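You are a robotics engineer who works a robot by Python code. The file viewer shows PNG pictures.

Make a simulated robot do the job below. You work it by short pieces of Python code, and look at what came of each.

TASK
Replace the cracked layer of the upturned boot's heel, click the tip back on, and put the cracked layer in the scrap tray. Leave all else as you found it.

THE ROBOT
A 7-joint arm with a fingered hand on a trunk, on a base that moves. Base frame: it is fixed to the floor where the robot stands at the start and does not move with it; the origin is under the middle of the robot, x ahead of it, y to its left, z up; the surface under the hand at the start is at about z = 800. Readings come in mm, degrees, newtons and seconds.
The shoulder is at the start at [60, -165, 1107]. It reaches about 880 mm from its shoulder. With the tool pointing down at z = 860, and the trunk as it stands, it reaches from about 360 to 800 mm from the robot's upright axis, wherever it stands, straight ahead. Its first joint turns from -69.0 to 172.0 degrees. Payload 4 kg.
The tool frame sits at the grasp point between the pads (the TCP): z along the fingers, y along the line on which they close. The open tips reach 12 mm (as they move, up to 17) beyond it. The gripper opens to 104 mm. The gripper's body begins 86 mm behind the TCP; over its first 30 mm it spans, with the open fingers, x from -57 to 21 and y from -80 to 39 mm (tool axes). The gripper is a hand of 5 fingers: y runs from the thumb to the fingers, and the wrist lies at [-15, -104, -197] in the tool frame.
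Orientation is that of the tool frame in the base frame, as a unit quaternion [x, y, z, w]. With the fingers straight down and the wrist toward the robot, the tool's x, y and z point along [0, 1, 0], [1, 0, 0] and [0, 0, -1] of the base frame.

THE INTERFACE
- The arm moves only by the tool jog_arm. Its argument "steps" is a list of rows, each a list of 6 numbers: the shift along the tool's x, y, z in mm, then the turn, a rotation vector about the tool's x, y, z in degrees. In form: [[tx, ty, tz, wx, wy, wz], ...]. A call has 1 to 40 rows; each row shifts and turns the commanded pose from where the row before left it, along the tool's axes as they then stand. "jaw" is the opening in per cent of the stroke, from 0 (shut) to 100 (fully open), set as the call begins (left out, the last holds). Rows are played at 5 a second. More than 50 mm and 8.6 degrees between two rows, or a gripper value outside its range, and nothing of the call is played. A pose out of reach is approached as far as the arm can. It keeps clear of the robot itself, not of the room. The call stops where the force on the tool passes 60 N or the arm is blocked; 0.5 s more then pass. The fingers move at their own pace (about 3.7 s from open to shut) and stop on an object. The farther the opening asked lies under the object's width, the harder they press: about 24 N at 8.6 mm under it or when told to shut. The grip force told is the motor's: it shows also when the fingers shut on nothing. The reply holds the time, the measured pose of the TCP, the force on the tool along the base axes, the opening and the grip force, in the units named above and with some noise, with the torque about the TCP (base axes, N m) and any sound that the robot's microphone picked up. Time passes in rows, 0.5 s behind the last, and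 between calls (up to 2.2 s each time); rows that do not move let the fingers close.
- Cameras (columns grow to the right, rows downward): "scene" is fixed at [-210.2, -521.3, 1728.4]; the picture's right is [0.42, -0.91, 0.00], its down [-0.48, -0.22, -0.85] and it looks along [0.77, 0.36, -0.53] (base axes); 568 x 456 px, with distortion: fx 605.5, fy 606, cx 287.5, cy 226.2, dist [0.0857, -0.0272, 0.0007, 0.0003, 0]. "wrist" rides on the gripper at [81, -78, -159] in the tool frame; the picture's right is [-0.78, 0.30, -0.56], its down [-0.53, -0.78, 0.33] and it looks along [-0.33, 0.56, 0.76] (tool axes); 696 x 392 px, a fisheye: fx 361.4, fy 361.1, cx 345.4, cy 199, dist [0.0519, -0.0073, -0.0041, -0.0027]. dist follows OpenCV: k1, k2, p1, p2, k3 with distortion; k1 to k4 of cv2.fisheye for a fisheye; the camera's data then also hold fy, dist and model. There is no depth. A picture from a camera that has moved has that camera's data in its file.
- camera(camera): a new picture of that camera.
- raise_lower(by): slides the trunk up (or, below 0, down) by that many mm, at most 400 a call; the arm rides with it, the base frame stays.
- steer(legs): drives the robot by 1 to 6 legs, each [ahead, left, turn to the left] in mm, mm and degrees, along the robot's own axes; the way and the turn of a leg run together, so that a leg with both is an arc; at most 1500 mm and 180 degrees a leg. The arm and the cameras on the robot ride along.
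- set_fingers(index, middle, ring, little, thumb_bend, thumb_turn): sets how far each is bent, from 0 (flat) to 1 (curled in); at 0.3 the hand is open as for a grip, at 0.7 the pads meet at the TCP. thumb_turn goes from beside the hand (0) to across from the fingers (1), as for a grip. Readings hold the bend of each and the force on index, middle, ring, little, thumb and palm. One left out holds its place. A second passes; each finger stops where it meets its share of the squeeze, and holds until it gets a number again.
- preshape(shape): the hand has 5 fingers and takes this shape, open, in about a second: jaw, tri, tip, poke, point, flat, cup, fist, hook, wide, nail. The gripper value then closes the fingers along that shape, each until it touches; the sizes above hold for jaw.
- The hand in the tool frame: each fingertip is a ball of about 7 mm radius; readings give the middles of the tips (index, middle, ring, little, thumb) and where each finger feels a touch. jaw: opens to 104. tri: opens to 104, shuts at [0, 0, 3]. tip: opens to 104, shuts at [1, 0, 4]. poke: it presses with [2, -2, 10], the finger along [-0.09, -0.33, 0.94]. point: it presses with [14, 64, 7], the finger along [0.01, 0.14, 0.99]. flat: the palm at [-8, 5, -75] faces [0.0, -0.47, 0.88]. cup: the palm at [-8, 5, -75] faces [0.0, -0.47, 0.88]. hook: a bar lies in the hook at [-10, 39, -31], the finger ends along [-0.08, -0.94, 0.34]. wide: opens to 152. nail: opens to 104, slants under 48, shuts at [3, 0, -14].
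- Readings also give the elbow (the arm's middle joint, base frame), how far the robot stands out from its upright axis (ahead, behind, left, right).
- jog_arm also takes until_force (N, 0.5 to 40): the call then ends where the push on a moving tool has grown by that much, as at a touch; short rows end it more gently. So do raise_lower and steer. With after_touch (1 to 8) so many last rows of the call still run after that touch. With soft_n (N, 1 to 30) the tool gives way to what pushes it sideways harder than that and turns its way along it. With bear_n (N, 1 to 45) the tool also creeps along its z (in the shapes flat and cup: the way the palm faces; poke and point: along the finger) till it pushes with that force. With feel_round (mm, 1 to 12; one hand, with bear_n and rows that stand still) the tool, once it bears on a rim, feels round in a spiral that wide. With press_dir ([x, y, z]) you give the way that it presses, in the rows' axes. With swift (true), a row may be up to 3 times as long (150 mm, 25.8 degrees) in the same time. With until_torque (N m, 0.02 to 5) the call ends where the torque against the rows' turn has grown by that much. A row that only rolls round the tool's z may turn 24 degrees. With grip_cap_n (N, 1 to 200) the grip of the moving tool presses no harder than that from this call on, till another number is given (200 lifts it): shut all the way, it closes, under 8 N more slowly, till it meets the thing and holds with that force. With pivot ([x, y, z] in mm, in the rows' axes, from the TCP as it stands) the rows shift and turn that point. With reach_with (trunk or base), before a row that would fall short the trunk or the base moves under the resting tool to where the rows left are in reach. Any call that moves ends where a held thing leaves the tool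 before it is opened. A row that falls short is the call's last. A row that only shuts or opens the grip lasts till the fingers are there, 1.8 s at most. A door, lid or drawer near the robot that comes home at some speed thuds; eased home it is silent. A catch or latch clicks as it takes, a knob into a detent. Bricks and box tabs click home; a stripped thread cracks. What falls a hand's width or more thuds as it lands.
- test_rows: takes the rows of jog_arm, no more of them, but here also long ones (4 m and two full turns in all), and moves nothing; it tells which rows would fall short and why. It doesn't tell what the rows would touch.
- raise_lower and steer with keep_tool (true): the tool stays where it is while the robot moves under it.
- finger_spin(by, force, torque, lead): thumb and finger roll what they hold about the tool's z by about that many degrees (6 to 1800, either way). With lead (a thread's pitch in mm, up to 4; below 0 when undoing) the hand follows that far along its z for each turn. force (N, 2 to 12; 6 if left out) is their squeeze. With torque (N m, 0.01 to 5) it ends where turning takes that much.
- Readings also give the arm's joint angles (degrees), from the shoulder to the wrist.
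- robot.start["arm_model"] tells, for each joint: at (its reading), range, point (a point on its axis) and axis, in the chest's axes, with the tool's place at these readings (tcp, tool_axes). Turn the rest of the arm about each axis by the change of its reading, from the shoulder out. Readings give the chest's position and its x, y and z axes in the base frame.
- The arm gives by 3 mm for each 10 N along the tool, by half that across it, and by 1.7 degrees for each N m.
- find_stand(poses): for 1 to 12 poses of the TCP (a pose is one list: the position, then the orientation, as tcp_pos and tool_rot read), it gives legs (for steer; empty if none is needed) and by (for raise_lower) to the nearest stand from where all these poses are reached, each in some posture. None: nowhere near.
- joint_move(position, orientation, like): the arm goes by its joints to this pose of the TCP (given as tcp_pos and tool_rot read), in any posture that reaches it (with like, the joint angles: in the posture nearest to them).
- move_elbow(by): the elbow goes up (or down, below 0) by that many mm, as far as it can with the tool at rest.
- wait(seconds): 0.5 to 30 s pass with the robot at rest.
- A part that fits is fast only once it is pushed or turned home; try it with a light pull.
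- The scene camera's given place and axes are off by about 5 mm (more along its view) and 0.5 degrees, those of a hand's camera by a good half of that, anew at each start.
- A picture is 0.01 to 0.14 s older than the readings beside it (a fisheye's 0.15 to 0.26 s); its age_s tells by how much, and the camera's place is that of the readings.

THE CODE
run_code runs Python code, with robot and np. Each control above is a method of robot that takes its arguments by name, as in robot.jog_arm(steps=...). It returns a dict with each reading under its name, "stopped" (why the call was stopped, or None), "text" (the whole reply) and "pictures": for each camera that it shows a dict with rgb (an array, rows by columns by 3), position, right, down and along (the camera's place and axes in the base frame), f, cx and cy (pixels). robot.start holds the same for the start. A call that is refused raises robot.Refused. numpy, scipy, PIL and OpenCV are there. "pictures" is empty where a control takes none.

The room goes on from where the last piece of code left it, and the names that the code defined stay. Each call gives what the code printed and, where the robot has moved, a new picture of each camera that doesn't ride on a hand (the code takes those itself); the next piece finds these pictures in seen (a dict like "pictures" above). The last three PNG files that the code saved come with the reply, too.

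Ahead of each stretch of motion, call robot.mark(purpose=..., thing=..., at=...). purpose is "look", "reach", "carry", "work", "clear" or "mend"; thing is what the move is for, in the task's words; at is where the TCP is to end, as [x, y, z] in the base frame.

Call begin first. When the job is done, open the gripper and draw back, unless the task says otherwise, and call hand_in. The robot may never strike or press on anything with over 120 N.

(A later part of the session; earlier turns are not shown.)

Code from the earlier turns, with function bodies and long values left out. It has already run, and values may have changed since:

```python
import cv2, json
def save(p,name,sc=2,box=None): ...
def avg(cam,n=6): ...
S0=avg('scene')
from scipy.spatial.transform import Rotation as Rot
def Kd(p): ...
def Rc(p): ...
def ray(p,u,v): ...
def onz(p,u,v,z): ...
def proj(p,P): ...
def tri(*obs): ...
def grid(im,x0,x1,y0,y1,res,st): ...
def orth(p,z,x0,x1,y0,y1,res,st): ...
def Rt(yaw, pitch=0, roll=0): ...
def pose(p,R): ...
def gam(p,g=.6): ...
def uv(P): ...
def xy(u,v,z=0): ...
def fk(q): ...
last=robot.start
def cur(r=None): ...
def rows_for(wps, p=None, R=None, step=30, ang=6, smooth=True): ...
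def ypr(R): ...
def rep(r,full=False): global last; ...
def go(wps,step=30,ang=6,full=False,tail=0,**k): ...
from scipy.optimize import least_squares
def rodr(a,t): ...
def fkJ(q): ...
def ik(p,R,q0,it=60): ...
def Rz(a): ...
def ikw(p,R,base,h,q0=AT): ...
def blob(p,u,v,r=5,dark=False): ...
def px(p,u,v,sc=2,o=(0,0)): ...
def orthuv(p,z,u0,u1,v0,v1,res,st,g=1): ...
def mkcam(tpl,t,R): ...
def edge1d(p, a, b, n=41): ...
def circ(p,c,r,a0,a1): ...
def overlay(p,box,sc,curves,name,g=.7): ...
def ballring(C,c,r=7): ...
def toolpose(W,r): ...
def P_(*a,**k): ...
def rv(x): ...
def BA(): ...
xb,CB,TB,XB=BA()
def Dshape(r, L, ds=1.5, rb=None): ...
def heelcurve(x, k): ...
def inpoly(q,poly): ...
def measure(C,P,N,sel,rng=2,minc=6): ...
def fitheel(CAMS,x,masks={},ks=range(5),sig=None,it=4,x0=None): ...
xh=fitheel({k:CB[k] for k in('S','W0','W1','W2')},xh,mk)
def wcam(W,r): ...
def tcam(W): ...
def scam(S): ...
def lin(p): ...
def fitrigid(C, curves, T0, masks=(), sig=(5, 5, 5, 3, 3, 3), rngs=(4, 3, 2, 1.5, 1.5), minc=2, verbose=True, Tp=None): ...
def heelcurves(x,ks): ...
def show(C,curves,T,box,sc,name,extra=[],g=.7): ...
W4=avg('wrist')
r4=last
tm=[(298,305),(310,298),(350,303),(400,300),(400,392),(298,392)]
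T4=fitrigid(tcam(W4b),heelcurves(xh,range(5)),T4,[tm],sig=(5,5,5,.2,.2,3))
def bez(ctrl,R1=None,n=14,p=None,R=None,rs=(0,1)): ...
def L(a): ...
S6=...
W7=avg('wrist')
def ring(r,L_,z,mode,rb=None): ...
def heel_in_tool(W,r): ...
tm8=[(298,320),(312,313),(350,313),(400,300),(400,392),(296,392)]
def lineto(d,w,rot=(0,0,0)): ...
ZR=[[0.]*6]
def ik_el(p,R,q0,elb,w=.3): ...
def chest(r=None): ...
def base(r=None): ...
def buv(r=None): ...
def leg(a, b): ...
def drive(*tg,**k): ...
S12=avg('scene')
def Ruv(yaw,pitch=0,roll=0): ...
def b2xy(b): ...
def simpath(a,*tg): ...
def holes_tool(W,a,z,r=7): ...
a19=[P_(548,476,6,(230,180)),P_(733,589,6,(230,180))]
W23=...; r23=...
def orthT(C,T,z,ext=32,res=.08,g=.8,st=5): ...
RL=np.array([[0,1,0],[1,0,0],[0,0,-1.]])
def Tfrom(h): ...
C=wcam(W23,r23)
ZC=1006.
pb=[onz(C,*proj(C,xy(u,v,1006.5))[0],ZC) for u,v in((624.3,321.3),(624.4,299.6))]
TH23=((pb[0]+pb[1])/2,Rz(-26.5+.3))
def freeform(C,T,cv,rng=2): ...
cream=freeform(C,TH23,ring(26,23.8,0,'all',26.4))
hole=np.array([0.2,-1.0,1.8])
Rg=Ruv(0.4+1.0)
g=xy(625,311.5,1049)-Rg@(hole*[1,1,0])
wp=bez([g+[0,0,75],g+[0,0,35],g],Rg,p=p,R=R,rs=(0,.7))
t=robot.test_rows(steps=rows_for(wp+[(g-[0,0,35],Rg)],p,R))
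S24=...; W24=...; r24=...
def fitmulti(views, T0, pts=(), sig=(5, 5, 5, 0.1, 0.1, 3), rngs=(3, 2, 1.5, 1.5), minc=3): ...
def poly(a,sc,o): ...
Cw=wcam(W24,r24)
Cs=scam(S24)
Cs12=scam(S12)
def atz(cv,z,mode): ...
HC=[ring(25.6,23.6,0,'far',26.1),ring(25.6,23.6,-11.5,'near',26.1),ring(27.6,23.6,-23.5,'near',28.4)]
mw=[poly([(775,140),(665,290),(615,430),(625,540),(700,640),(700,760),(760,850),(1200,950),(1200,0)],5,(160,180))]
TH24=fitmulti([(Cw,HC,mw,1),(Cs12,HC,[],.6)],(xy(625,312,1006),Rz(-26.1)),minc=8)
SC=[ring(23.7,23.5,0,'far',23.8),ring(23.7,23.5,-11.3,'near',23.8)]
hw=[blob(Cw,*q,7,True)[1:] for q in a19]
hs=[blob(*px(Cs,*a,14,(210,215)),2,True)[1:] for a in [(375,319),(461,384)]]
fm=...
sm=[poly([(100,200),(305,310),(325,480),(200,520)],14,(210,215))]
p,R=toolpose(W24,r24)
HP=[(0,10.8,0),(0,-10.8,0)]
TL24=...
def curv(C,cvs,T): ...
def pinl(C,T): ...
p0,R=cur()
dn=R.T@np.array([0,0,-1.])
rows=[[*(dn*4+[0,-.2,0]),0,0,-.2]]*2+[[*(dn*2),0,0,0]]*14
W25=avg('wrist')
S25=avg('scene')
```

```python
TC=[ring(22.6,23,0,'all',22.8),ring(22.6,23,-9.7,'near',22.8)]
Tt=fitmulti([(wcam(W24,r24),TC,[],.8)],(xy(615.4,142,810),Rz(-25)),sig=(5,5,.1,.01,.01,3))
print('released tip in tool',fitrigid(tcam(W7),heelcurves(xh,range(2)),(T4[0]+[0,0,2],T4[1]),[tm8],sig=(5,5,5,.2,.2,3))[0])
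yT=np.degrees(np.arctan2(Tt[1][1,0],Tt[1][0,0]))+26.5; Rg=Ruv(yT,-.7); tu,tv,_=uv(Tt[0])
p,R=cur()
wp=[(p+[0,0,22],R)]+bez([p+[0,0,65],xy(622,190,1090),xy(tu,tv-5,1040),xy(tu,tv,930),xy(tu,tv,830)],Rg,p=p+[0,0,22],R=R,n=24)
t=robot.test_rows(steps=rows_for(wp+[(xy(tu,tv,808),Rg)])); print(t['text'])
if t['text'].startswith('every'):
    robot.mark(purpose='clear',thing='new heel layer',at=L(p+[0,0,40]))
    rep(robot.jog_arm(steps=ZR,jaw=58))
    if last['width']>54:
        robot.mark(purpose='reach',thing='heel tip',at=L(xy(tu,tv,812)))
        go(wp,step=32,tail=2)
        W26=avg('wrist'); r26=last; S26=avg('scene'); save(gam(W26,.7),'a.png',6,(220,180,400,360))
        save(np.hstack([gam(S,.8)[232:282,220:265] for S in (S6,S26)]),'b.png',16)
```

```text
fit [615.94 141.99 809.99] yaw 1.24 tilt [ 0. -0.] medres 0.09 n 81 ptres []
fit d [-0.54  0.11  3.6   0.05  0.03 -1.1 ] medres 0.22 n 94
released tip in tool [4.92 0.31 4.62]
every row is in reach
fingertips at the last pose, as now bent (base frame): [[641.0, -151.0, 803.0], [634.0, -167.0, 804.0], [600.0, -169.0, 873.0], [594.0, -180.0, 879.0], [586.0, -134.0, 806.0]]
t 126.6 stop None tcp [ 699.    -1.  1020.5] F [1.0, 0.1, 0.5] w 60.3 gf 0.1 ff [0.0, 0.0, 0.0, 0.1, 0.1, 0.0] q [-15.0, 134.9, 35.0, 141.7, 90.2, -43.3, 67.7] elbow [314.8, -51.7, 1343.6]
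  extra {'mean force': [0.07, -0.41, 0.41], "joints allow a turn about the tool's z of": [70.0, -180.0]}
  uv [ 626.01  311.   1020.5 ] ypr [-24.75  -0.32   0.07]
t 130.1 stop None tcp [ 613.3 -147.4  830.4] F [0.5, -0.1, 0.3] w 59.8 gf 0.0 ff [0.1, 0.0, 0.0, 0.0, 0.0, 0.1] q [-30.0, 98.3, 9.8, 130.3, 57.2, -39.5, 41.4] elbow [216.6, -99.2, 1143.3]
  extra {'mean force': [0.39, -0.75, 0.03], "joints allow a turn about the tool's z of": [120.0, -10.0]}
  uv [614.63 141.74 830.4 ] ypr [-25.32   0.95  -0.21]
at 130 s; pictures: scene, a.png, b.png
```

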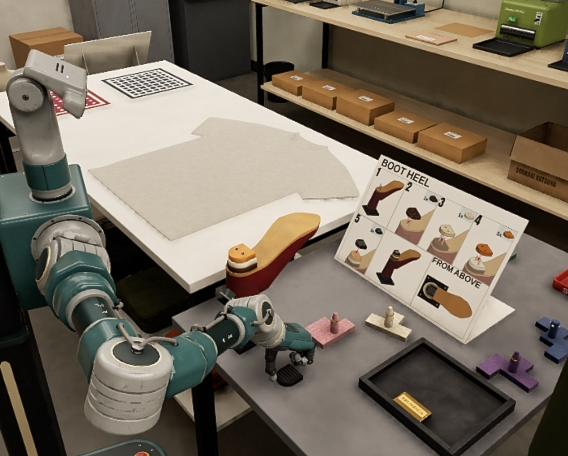

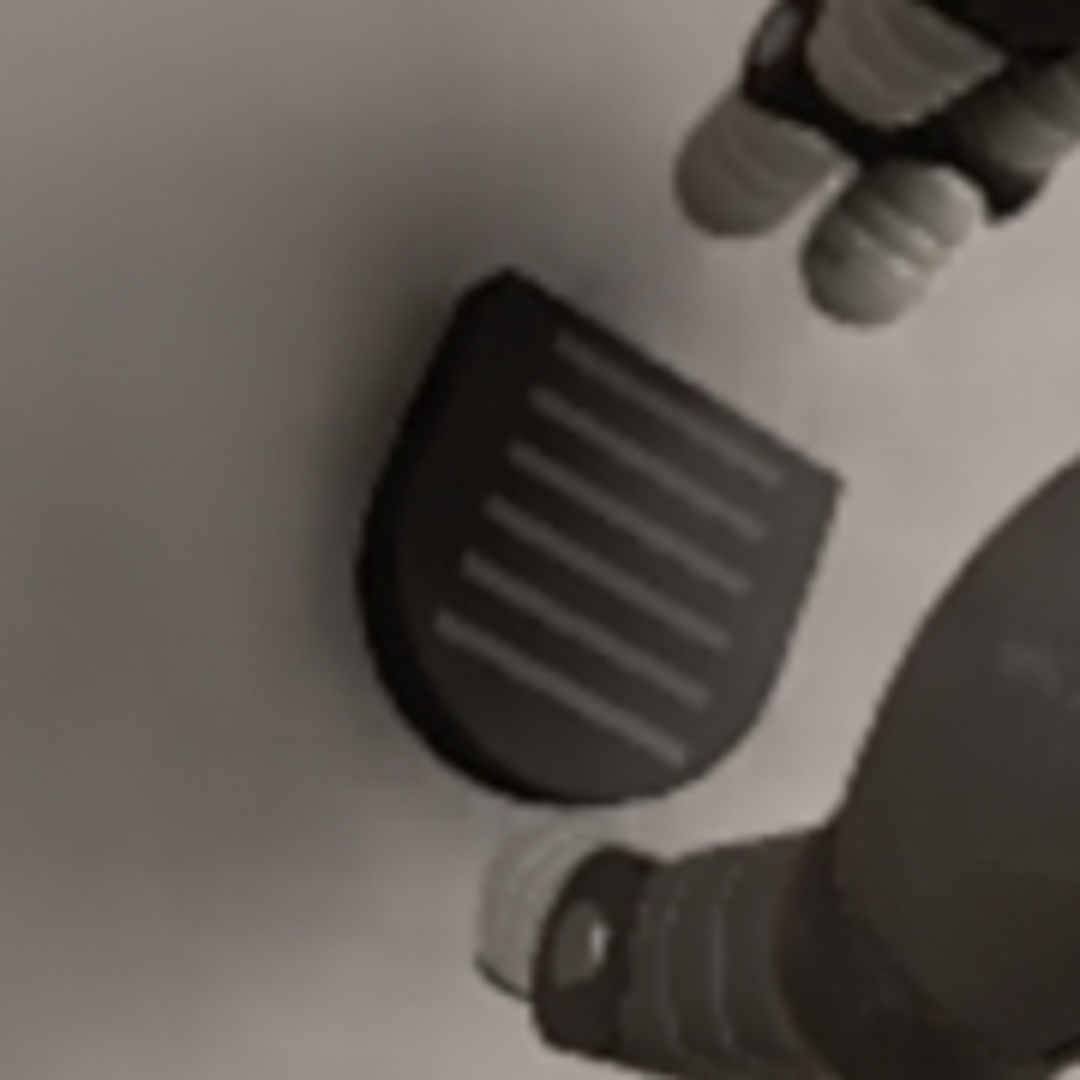

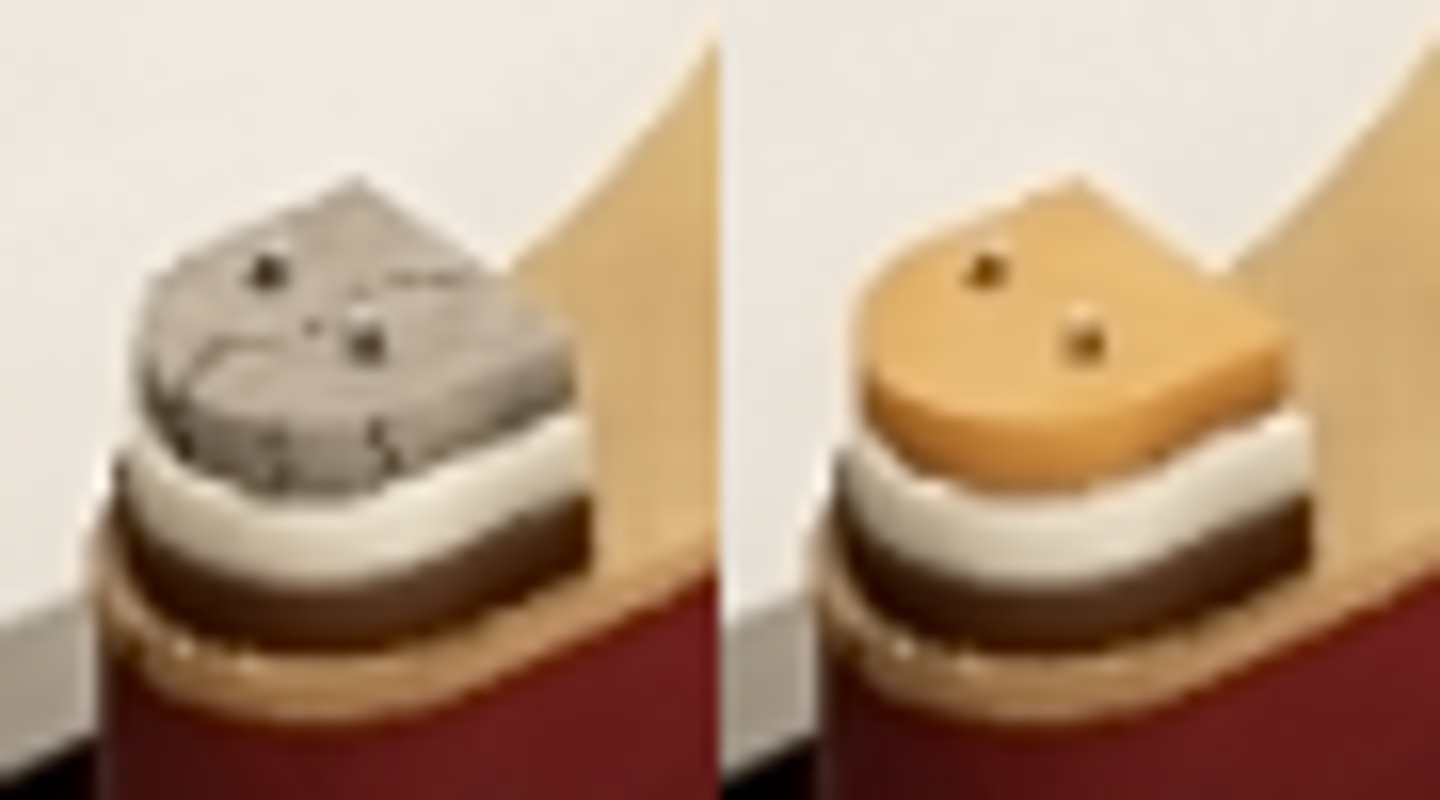

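```python
p,R=toolpose(W26,r26); Cw=wcam(W26,r26)
Tt=fitmulti([(Cw,TC,[],1.3)],Tt,sig=(5,5,1,.01,.01,3)); d=R.T@(Tt[0]-p); print('tip in tool',d)
dw=Tt[0]-p; dw[2]=0; dl=R.T@dw-[0,-.8,0]; dn=R.T@[0,0,-1.]; print(dl)
if np.linalg.norm(dl)<4:
    rows=[[*(dn*5.5+dl/2),0,0,0]]*2+[[*(dn*1.6),0,0,0]]*8
    rep(robot.jog_arm(steps=[[float(a) for a in r] for r in rows],until_force=3))
    if last['tcp_pos'][2]<815:
        rep(robot.jog_arm(steps=[[0,0,.6,0,0,0]]+ZR*6,jaw=0,grip_cap_n=16)); print(last['fingertips'])
    W27=avg('wrist'); r27=last; S27=avg('scene'); save(gam(W27,.7),'a.png',6,(220,180,400,360)); save(gam(S27,.6),'b.png',14,(255,345,320,400))
```

```text
fit [614.85 140.29 808.4 ] yaw 1.3 tilt [ 0. -0.] medres 0.16 n 90 ptres []
tip in tool [-1.49  0.04 21.66]
[-1.54  0.5   0.01]
t 132.5 stop stopped in row 9: the force on the tool changed by as much as was asked; the commanded pose now lies on the row's line, as far along as the tool got tcp [ 613.1 -149.2  811.9] F [0.5, -0.7, 1.8] w 60.1 gf 0.0 ff [1.1, 0.4, 0.1, 0.0, 0.1, 0.0] q [-36.7, 100.3, 12.0, 129.1, 52.1, -35.9, 46.0] elbow [226.9, -110.3, 1151.6]
  extra {'touch': [[12.6, 40.7, 11.3], [-13.1, 36.5, 11.9], None, None, None], "joints allow a turn about the tool's z of": [120.0, -10.0], 'stopped in row 9': "the force on the tool changed by as much as was asked; the commanded pose now lies on the row's line, as far along as the tool got"}
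  uv [615.26 140.04 811.9 ] ypr [-25.32   0.79  -0.18]
t 135.4 stop None tcp [ 613.2 -148.6  813.4] F [-0.1, 1.1, 1.5] w 40.7 gf 15.8 ff [7.9, 7.9, 0.0, 0.0, 14.6, 0.1] q [-36.2, 100.0, 11.7, 129.2, 52.2, -36.1, 45.6] elbow [227.4, -106.9, 1149.6]
  extra {'mean force': [0.42, 0.03, 1.34], 'touch': [[10.0, 22.9, 4.5], [-9.8, 22.5, 4.2], None, None, [-0.5, -23.8, 3.5]], "joints allow a turn about the tool's z of": [120.0, -10.0]}
  uv [615.08 140.62 813.4 ] ypr [-25.32   0.79  -0.18]
[[8.5, 27.4, 3.3], [-8.7, 26.1, 3.8], [-24.9, -3.4, -65.7], [-36.5, -4.7, -70.7], [-0.6, -29.1, 3.4]]
at 135 s; pictures: scene, a.png, b.png
```

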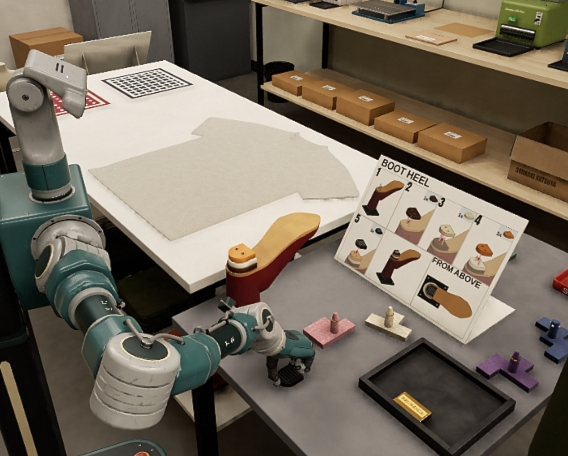

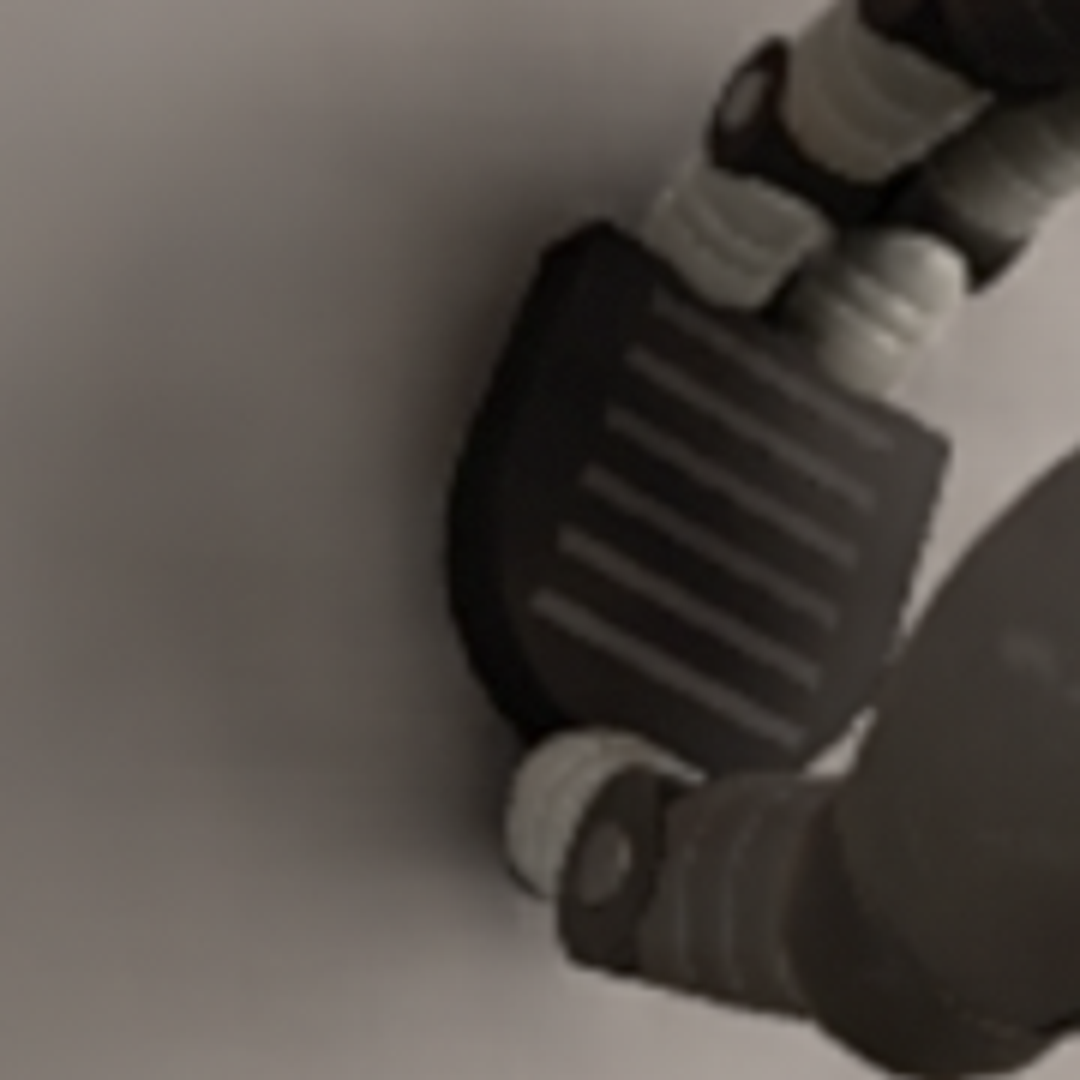

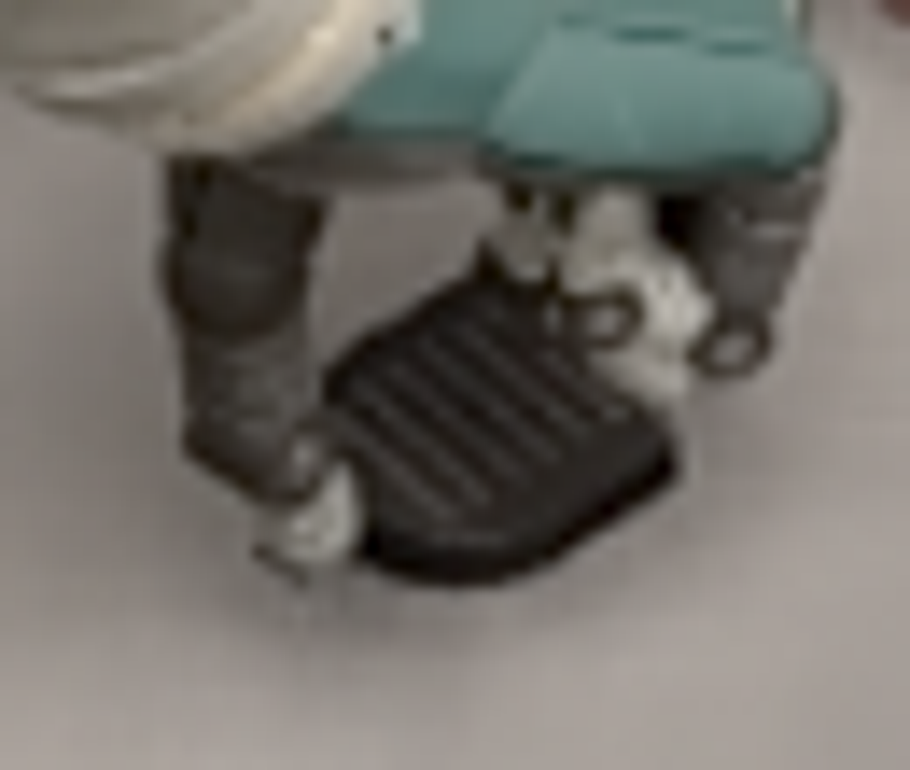

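```python
fm2=[poly([(625,215),(700,325),(880,415),(940,380),(1000,100),(700,100)],6,(220,180)),poly([(505,715),(640,715),(720,755),(830,755),(880,640),(1080,400),(1080,1000),(500,1000)],6,(220,180))]
def tipintool(W,z=3.5):
    T=fitrigid(tcam(W),TC,(np.array([0,-.6,z]),RL),fm2,sig=(5,5,8,3,3,5)); print('  tip in tool',T[0],Rot.from_matrix(T[1]@RL.T).as_rotvec(degrees=True)); return T
T27=tipintool(W27)
robot.mark(purpose='carry',thing='heel tip',at=L(xy(626,311,1032)))
rep(robot.jog_arm(steps=lineto([0,0,-22],[2,4,8,8]))); print(last['fingertips'])
W28=avg('wrist'); r28=last; S28=avg('scene'); T28=tipintool(W28)
show(tcam(W28),TC,T28,(260,190,400,350),7,'a.png'); save(gam(S28,.6),'b.png',14,(255,340,320,395))
```

```text
fit d [  0.42   2.05  -0.43   1.24 -10.09  -0.53] medres 0.5 n 51
  tip in tool [0.42 1.45 3.07] [  1.24 -10.09  -0.53]
t 137.1 stop None tcp [ 612.2 -151.1  833. ] F [-0.8, 0.6, -1.1] w 40.3 gf 16.2 ff [7.1, 7.7, 0.1, 0.0, 14.8, 0.0] q [-28.8, 98.2, 9.0, 130.1, 58.2, -39.6, 40.4] elbow [215.7, -101.6, 1146.1]
  extra {'touch': [[8.6, 22.0, 4.4], [-9.3, 23.0, 3.4], None, None, [-1.5, -24.0, 3.1]], "joints allow a turn about the tool's z of": [120.0, -10.0]}
  uv [615.3  137.94 833.  ] ypr [-25.32   0.95  -0.21]
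[[8.5, 27.4, 3.3], [-8.7, 26.1, 3.8], [-24.9, -3.4, -65.7], [-36.5, -4.7, -70.7], [-0.6, -29.1, 3.4]]
fit d [ 1.51  0.69 -2.55  6.07 -6.71  2.9 ] medres 0.54 n 47
  tip in tool [1.51 0.09 0.95] [ 6.07 -6.71  2.9 ]
at 137 s; pictures: scene, a.png, b.png
```

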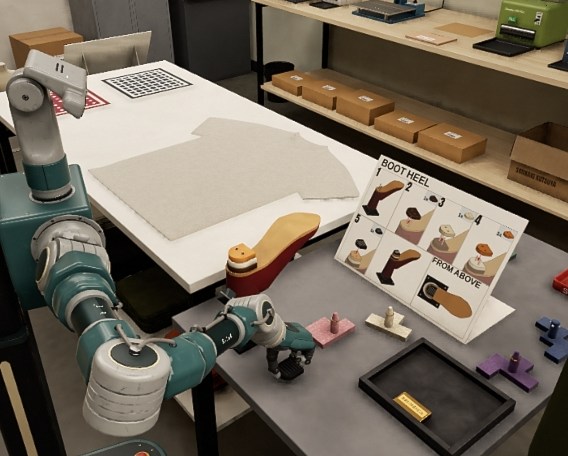

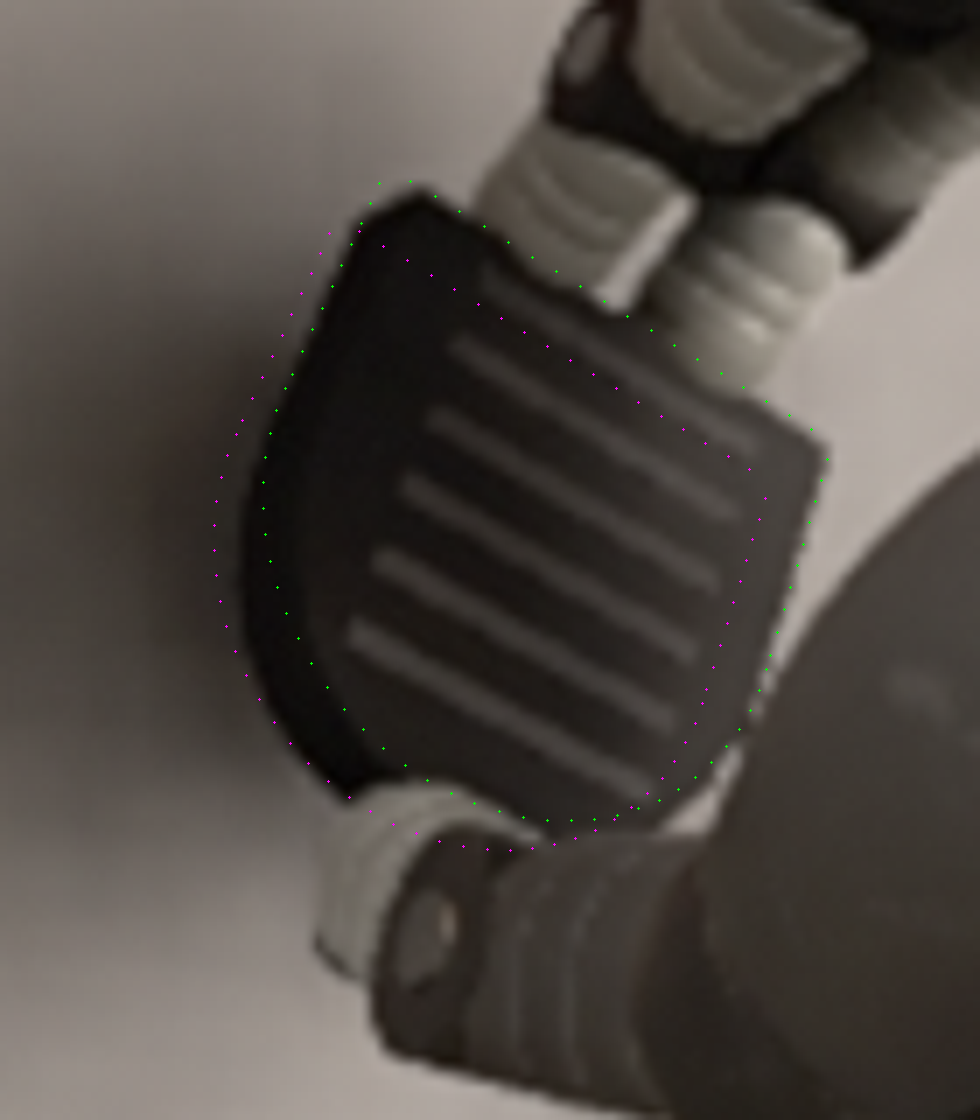

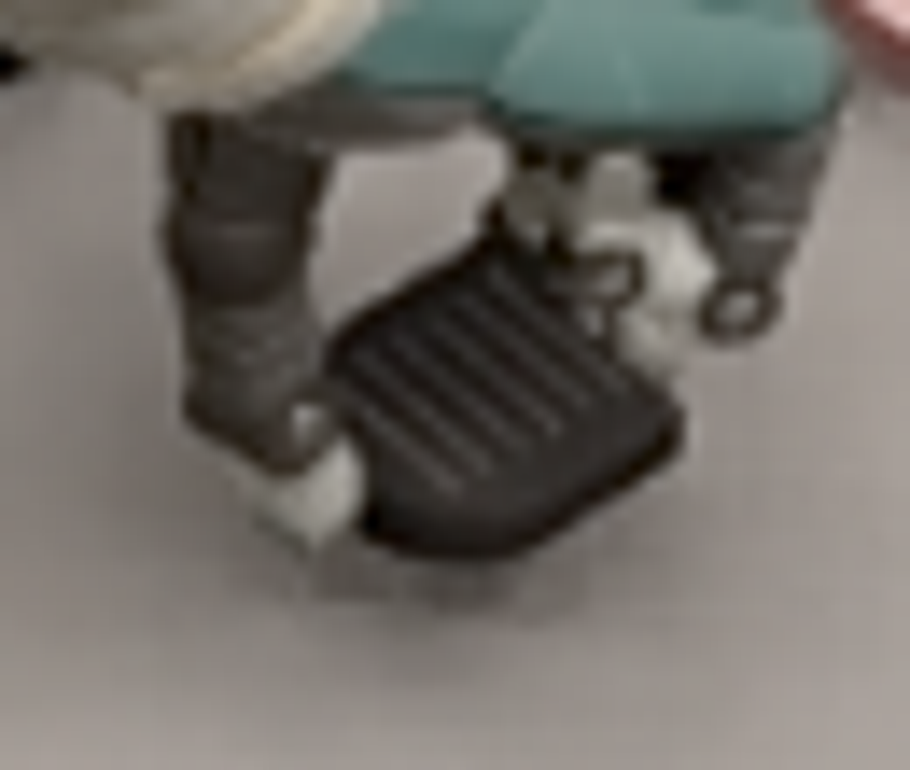

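```python
from scipy.special import erf
TC=[ring(22.5,22.8,0,'far',22.7),ring(22.5,22.8,-9.7,'near',22.7)]
def stripe_res(C,T,sg,pix,rays,val):
    o=T[1].T@(C['position']-T[0]); r=rays@T[1]; X=o+r*(-o[2]/r[:,2])[:,None]
    x0,dx,hl,bl=sg; f=lambda d,h:.5*(erf((d+h)/bl)-erf((d-h)/bl))
    m=sum(f(X[:,0]-(x0-dx*k),.9) for k in range(6))*f(X[:,1],hl)
    a=(pix-pix.mean(0))/30; B=np.c_[np.ones(len(a)),a,a**2,a[:,0]*a[:,1],a**3]; A=np.c_[B,m[:,None]*B[:,:3]]
    return A@np.linalg.lstsq(A,val,rcond=None)[0]-val
def stripe_pix(C,T,masks):
    q=proj(C,np.array([[20.5,19,0],[20.5,-19,0],[-8,-19,0],[-13,-16,0],[-17,-10,0],[-17,10,0],[-13,16,0],[-8,19,0]])@T[1].T+T[0])
    m=np.zeros(C['rgb'].shape[:2],np.uint8); cv2.fillPoly(m,[np.round(q).astype(np.int32)],1)
    for k in masks: cv2.fillPoly(m,[np.round(k).astype(np.int32)],0)
    yy,xx=np.nonzero(m); pix=np.c_[xx,yy].astype(float); K,d=Kd(C)
    n=cv2.fisheye.undistortPoints(pix[:,None],K,d)[:,0]; return pix,np.c_[n,np.ones(len(n))]@Rc(C).T,np.asarray(C['rgb']).mean(2)[yy,xx]
def stripefit(C,T0,sg,masks=(),sig=(5,5,8,5,5,5)):
    for _ in range(2):
        D=stripe_pix(C,T0,masks); tf=lambda x:(T0[0]+x[:3],rv(x[3:])@T0[1])
        s=least_squares(lambda x:np.r_[stripe_res(C,tf(x),sg,*D)/3,x/np.array(sig)],np.zeros(6),diff_step=None); T0=tf(s.x)
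    return T0,np.sqrt(np.mean(s.fun**2))*3
def tstr(T): return f"{T[0]} rot {Rot.from_matrix(T[1]@RL.T).as_rotvec(degrees=True)}"
p,R=toolpose(W26,r26)
T26=fitrigid(tcam(W26),TC,(R.T@(Tt[0]-p),R.T@Tt[1]),[],sig=(5,5,8,.1,.1,5)); print(tstr(T26))
D=stripe_pix(tcam(W26),T26,[]); s=least_squares(lambda g:stripe_res(tcam(W26),(T26[0]+[g[4],0,0],T26[1]),g[:4],*D),[18.8,6.3,15,.7,0]); sg=s.x[:4]; print(s.x,np.sqrt(np.mean(s.fun**2)))
for W in (W27,W28):
    Te=fitrigid(tcam(W),TC,(np.array([0,-.2,4.]),T26[1]),fm2,sig=(5,5,8,.3,.3,5)); print('edges  ',tstr(Te))
    T,e=stripefit(tcam(W),Te,sg,fm2); print('stripes',tstr(T),e)
T28=T; show(tcam(W28),TC,T28,(260,190,400,350),7,'a.png')
```

```text
fit d [ 0.46 -0.36 -0.92 -0.    0.    0.14] medres 0.11 n 69
[-1.03 -0.33 20.74] rot [-0.9   0.12  0.09]
[18.59  6.31 14.63  0.88 -0.43] 1.7811416378732876
fit d [-1.51 -0.34 -1.49 -0.01  0.02 -1.  ] medres 0.18 n 37
edges   [-1.51 -0.54  2.51] rot [-0.91  0.15 -0.91]
stripes [-1.09 -1.34  0.6 ] rot [ 0.69 -0.18 -0.55] 1.6960194234723072
fit d [-1.94  0.02 -0.44 -0.01  0.02 -0.91] medres 0.19 n 38
edges   [-1.94 -0.18  3.56] rot [-0.91  0.15 -0.82]
stripes [-1.31 -1.31  0.87] rot [ 0.65  0.92 -0.9 ] 1.8303803242473786
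at 137 s; pictures: a.png
```

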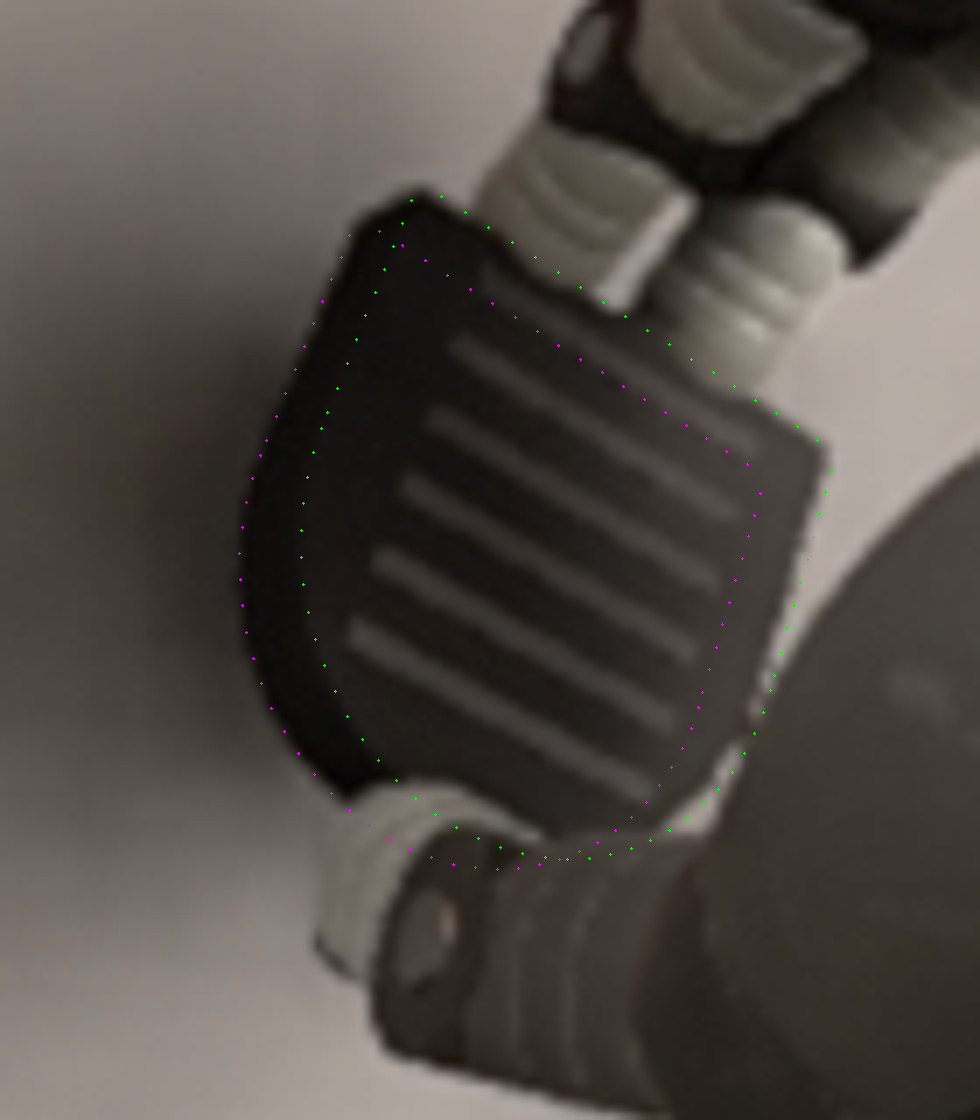

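```python
p,R=toolpose(W28,r28); g=xy(626.4,312.3,1050); Rg=Ruv(-0.3,-0.5)
wp=bez([xy(616,138,980),xy(620,135,1085),xy(626,295,1095),g],Rg,p=p,R=R,n=24)
t=robot.test_rows(steps=rows_for(wp+[(g-[0,0,34],Rg)],p,R)); print(t['text'])
if t['text'].startswith('every'):
    rep(robot.jog_arm(steps=rows_for(wp,p,R,step=28)+ZR*3))
    W29=avg('wrist'); r29=last; S29=avg('scene'); save(gam(W29,.7),'a.png',6,(220,180,400,360))
    save(gam(S29,.7),'b.png',14,(210,215,275,280))
```

```text
every row is in reach
fingertips at the last pose, as now bent (base frame): [[729.0, -3.0, 1012.0], [721.0, -19.0, 1012.0], [687.0, -19.0, 1082.0], [681.0, -30.0, 1087.0], [675.0, 14.0, 1013.0]]
t 140.8 stop None tcp [ 700.6    2.4 1049. ] F [-0.1, 1.0, -0.6] w 40.3 gf 15.6 ff [7.4, 7.6, 0.1, 0.1, 14.8, 0.0] q [-14.6, 134.3, 40.7, 138.8, 98.2, -49.1, 64.6] elbow [314.2, -49.8, 1340.2]
  extra {'mean force': [0.15, -0.12, -0.14], 'touch': [[7.3, 22.8, 3.9], [-8.7, 22.8, 4.0], None, None, [-0.2, -23.7, 3.4]], "joints allow a turn about the tool's z of": [70.0, -170.0]}
  uv [ 625.92  314.75 1049.  ] ypr [-26.81   0.61   0.1 ]
at 141 s; pictures: scene, a.png, b.png
```

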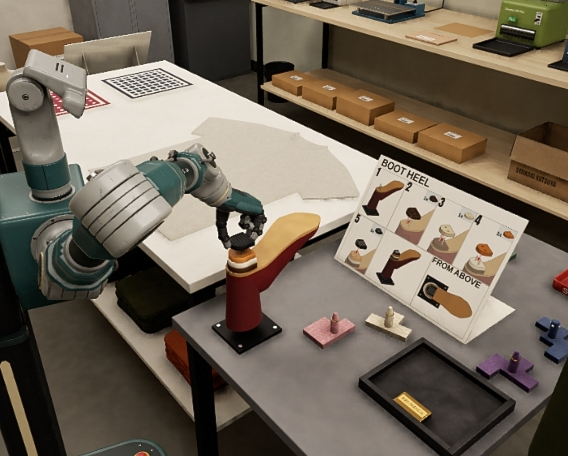

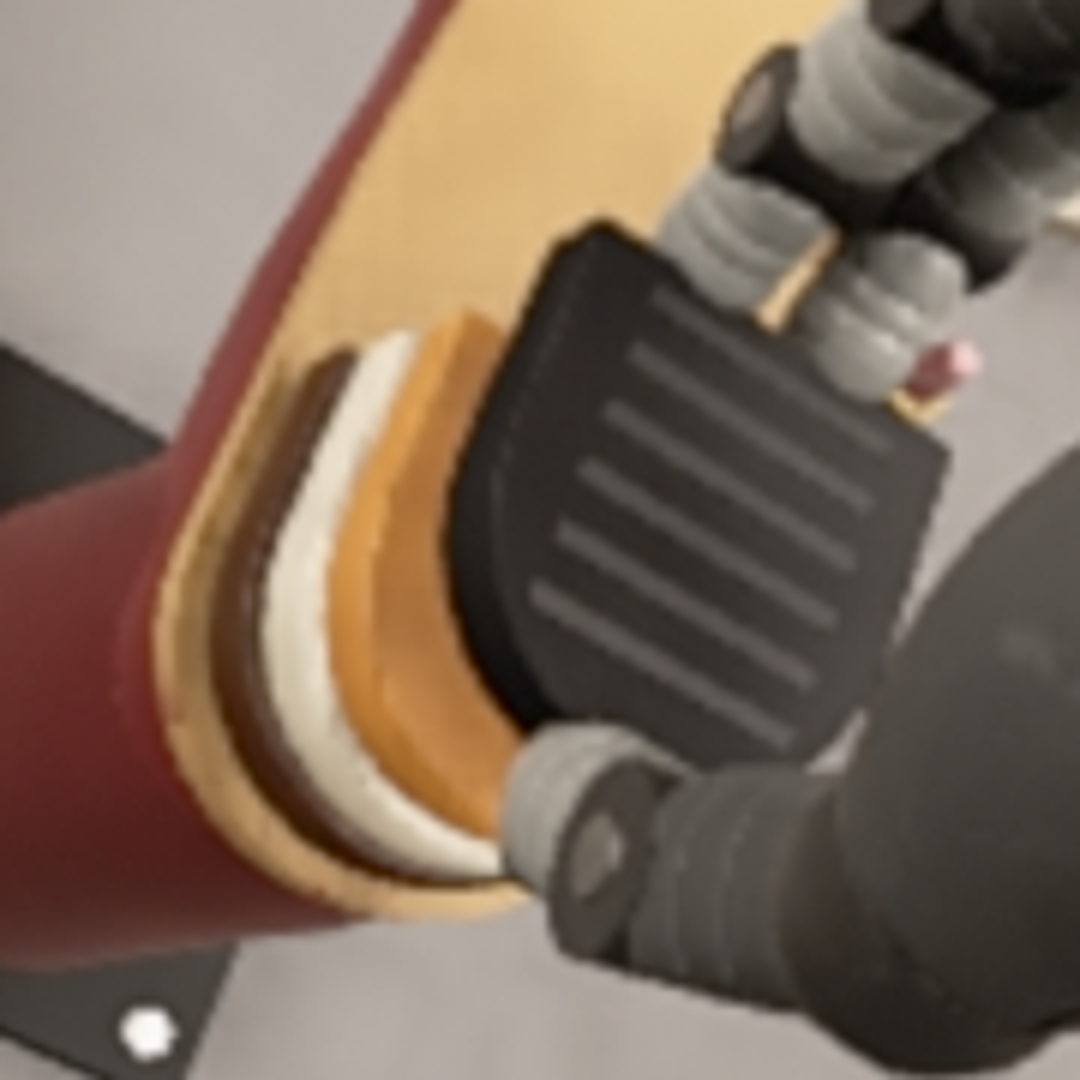

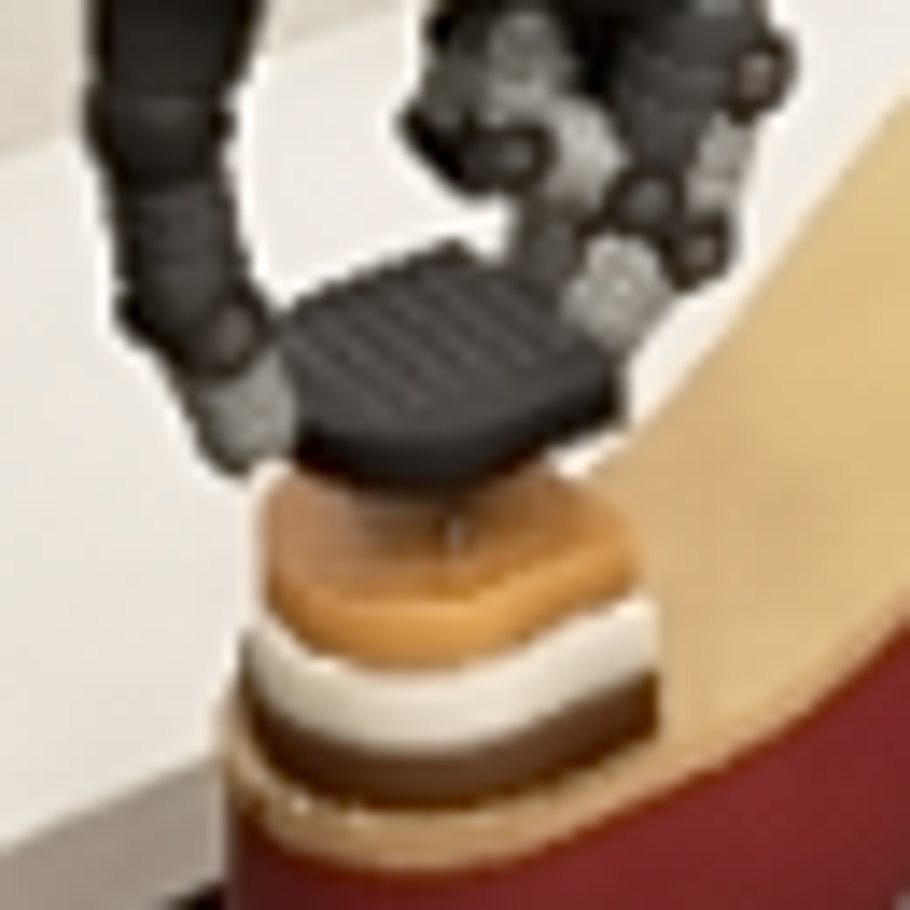

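```python
Cw=wcam(W29,r29);Cs=scam(S29); p,R=toolpose(W29,r29)
HC2=[ring(23.7,23.5,11.5,'far',23.8),ring(23.7,23.5,0,'near',23.8)]+HC[1:]
mw=[poly([(600,190),(500,330),(425,520),(450,660),(490,760),(485,860),(540,920),(1080,1080),(1080,0)],6,(220,180))]
TH29=fitmulti([(Cw,HC2,mw,1),(scam(S26),HC2,[],.6)],TH24,minc=8)
sm=[poly([(100,200),(290,310),(305,470),(200,520)],14,(210,215)),poly([(490,270),(560,340),(620,370),(700,300),(600,150)],14,(210,215))]
TT29=fitmulti([(Cw,TC,fm2,1),(Cs,TC,sm,.6)],(p+R@[-1.5,-.7,2.3],Rz(-26)),sig=(5,5,5,1.5,1.5,3),minc=5)
print('tip - pins',uv(TT29[0]-TH29[0]),'in tool',R.T@(TT29[0]-p))
T,e=stripefit(tcam(W29),T28,sg,fm2); print('stripes',tstr(T),e)
print('reference (seated at the start)')
C4=wcam(W4,r4)
THr=fitmulti([(C4,HC2[1:],[tm],1),(CB['S'],HC2[1:],[],.6)],(xy(626,313,1006),TH24[1]),minc=8)
TTr=fitmulti([(C4,TC,[tm],1),(CB['S'],TC,[],.6)],(xy(626,313,1028),TH24[1]),minc=5); print(uv(TTr[0]-THr[0]))
overlay(Cw,(230,200,390,345),7,curv(Cw,HC2,TH29)+curv(Cw,TC,TT29),'a.png')
overlay(Cs,(222,226,262,280),20,curv(Cs,HC2,TH29)+curv(Cs,TC,TT29),'b.png')
```

```text
fit [ 624.83  311.66 1007.15] yaw 0.79 tilt [-0.26  0.25] medres 0.17 n 218 ptres []
fit [ 625.92  314.04 1045.57] yaw -0.33 tilt [-1.25 -1.54] medres 0.12 n 82 ptres []
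tip - pins [ 1.09  2.39 38.42] in tool [-1.72 -0.34  3.18]
stripes [-1.02 -1.12  1.14] rot [0.46 0.04 1.06] 1.9365292156067482
reference (seated at the start)
fit [ 626.92  314.22 1004.84] yaw 1.36 tilt [-0.21 -0.09] medres 0.16 n 162 ptres []
fit [ 626.21  314.05 1028.93] yaw 0.05 tilt [-0.74 -0.33] medres 0.24 n 124 ptres []
[-0.71 -0.17 24.09]
at 141 s; pictures: a.png, b.png
```

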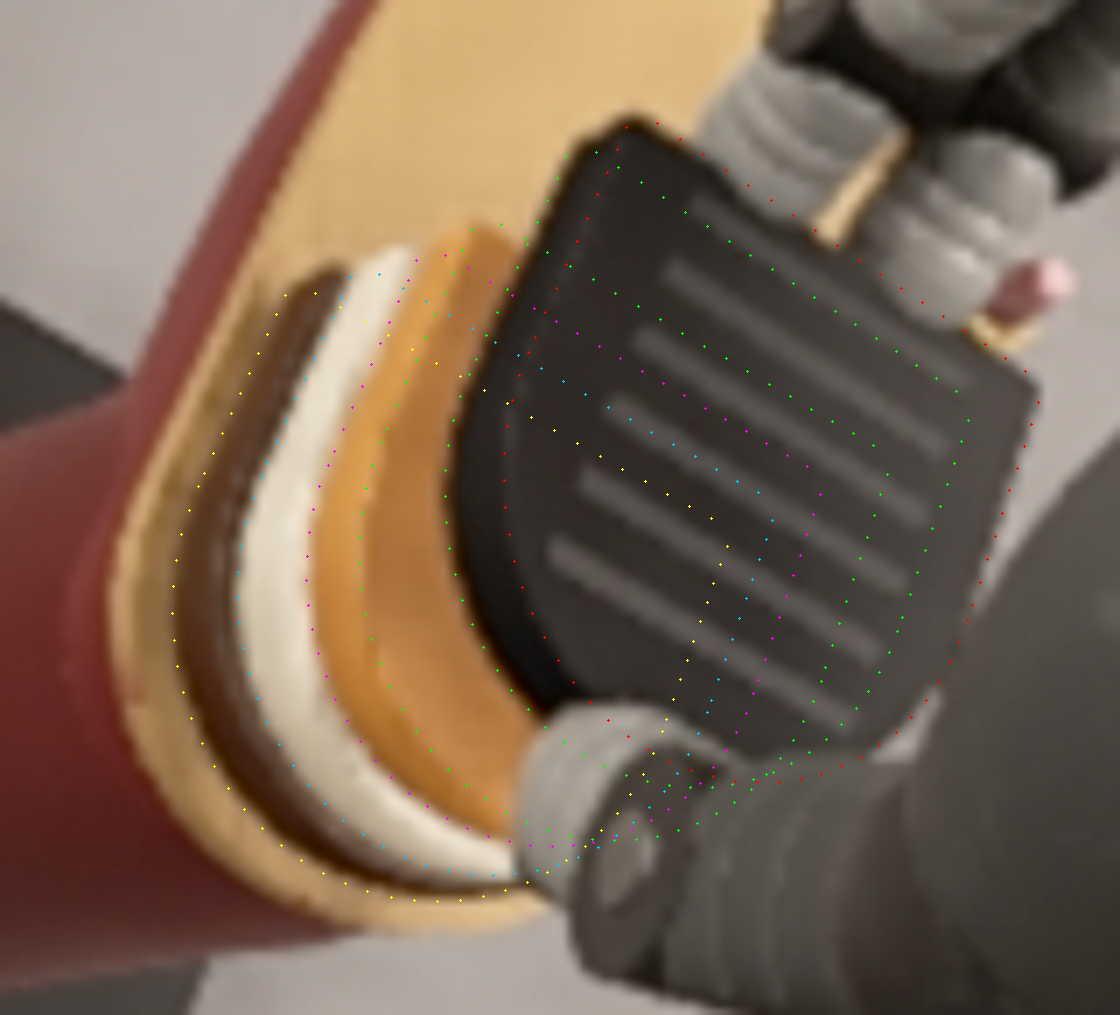

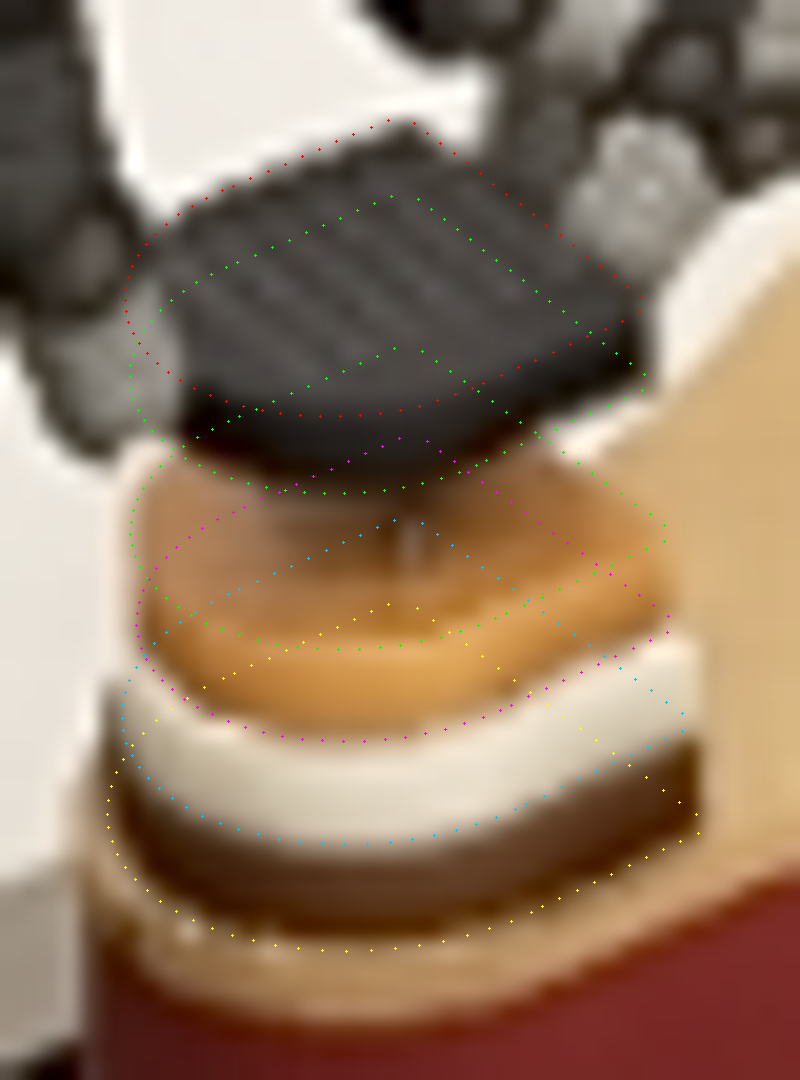

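```python
p,R=cur(); d=R.T@xy(-1.1,-2.4,-7)
rep(robot.jog_arm(steps=lineto(d,[1,1],(0,0,-1.3))+ZR*2))
def check(W,r,S,TH,TTin):
    Cw=wcam(W,r);Cs=scam(S); p,R=toolpose(W,r)
    TH=fitmulti([(Cw,HC2[1:],mw,1.3),(scam(S26),HC2,[],.6)],TH,minc=8,rngs=(3,3,2,1.5,1.5))
    T0=(p+R@TTin,Rz(-26)); sh=proj(Cs,T0[0])[0]-proj(Cs,TT29[0])[0]
    TT=fitmulti([(Cw,TC,fm2,1),(Cs,TC,[np.array(m)+sh for m in sm],.6)],T0,sig=(5,5,5,1.5,1.5,3),minc=5)
    print('tip - pins',uv(TT[0]-TH[0]),'in tool',R.T@(TT[0]-p))
    T,e=stripefit(tcam(W),T28,sg,fm2); print('stripes',tstr(T),e)
    overlay(Cw,(230,200,390,345),7,curv(Cw,HC2,TH)+curv(Cw,TC,TT),'a.png')
    save(np.hstack([gam(X,.7)[226:282,220:265] for X in (S0,S)]),'b.png',16)
    return TH,TT
W30=avg('wrist'); r30=last; S30=avg('scene'); TH30,TT30=check(W30,r30,S30,TH29,[-1.7,-.4,3])
```

```text
t 142.0 stop None tcp [ 698.4   -0.2 1042.2] F [-0.1, -0.2, -1.0] w 40.0 gf 16.3 ff [7.1, 8.2, 0.0, 0.0, 15.1, 0.0] q [-15.2, 133.0, 39.6, 139.5, 96.7, -48.2, 63.5] elbow [309.7, -55.8, 1336.5]
  extra {'mean force': [0.21, -0.16, -0.32], 'touch': [[9.0, 22.6, 3.4], [-9.2, 23.0, 4.3], None, None, [-0.4, -24.0, 2.9]], "joints allow a turn about the tool's z of": [70.0, -170.0]}
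  uv [ 625.11  311.45 1042.2 ] ypr [-25.57   0.64   0.27]
fit [ 624.52  310.29 1008.14] yaw 0.66 tilt [-0.73  0.48] medres 0.17 n 219 ptres []
fit [ 624.96  309.13 1039.02] yaw 2.14 tilt [-1.23 -1.68] medres 0.1 n 83 ptres []
tip - pins [ 0.43 -1.16 30.88] in tool [-2.29 -0.23  3.27]
stripes [-1.82 -0.82  1.58] rot [ 0.23  0.49 -0.24] 1.9443813566542771
at 142 s; pictures: scene, a.png, b.png
```

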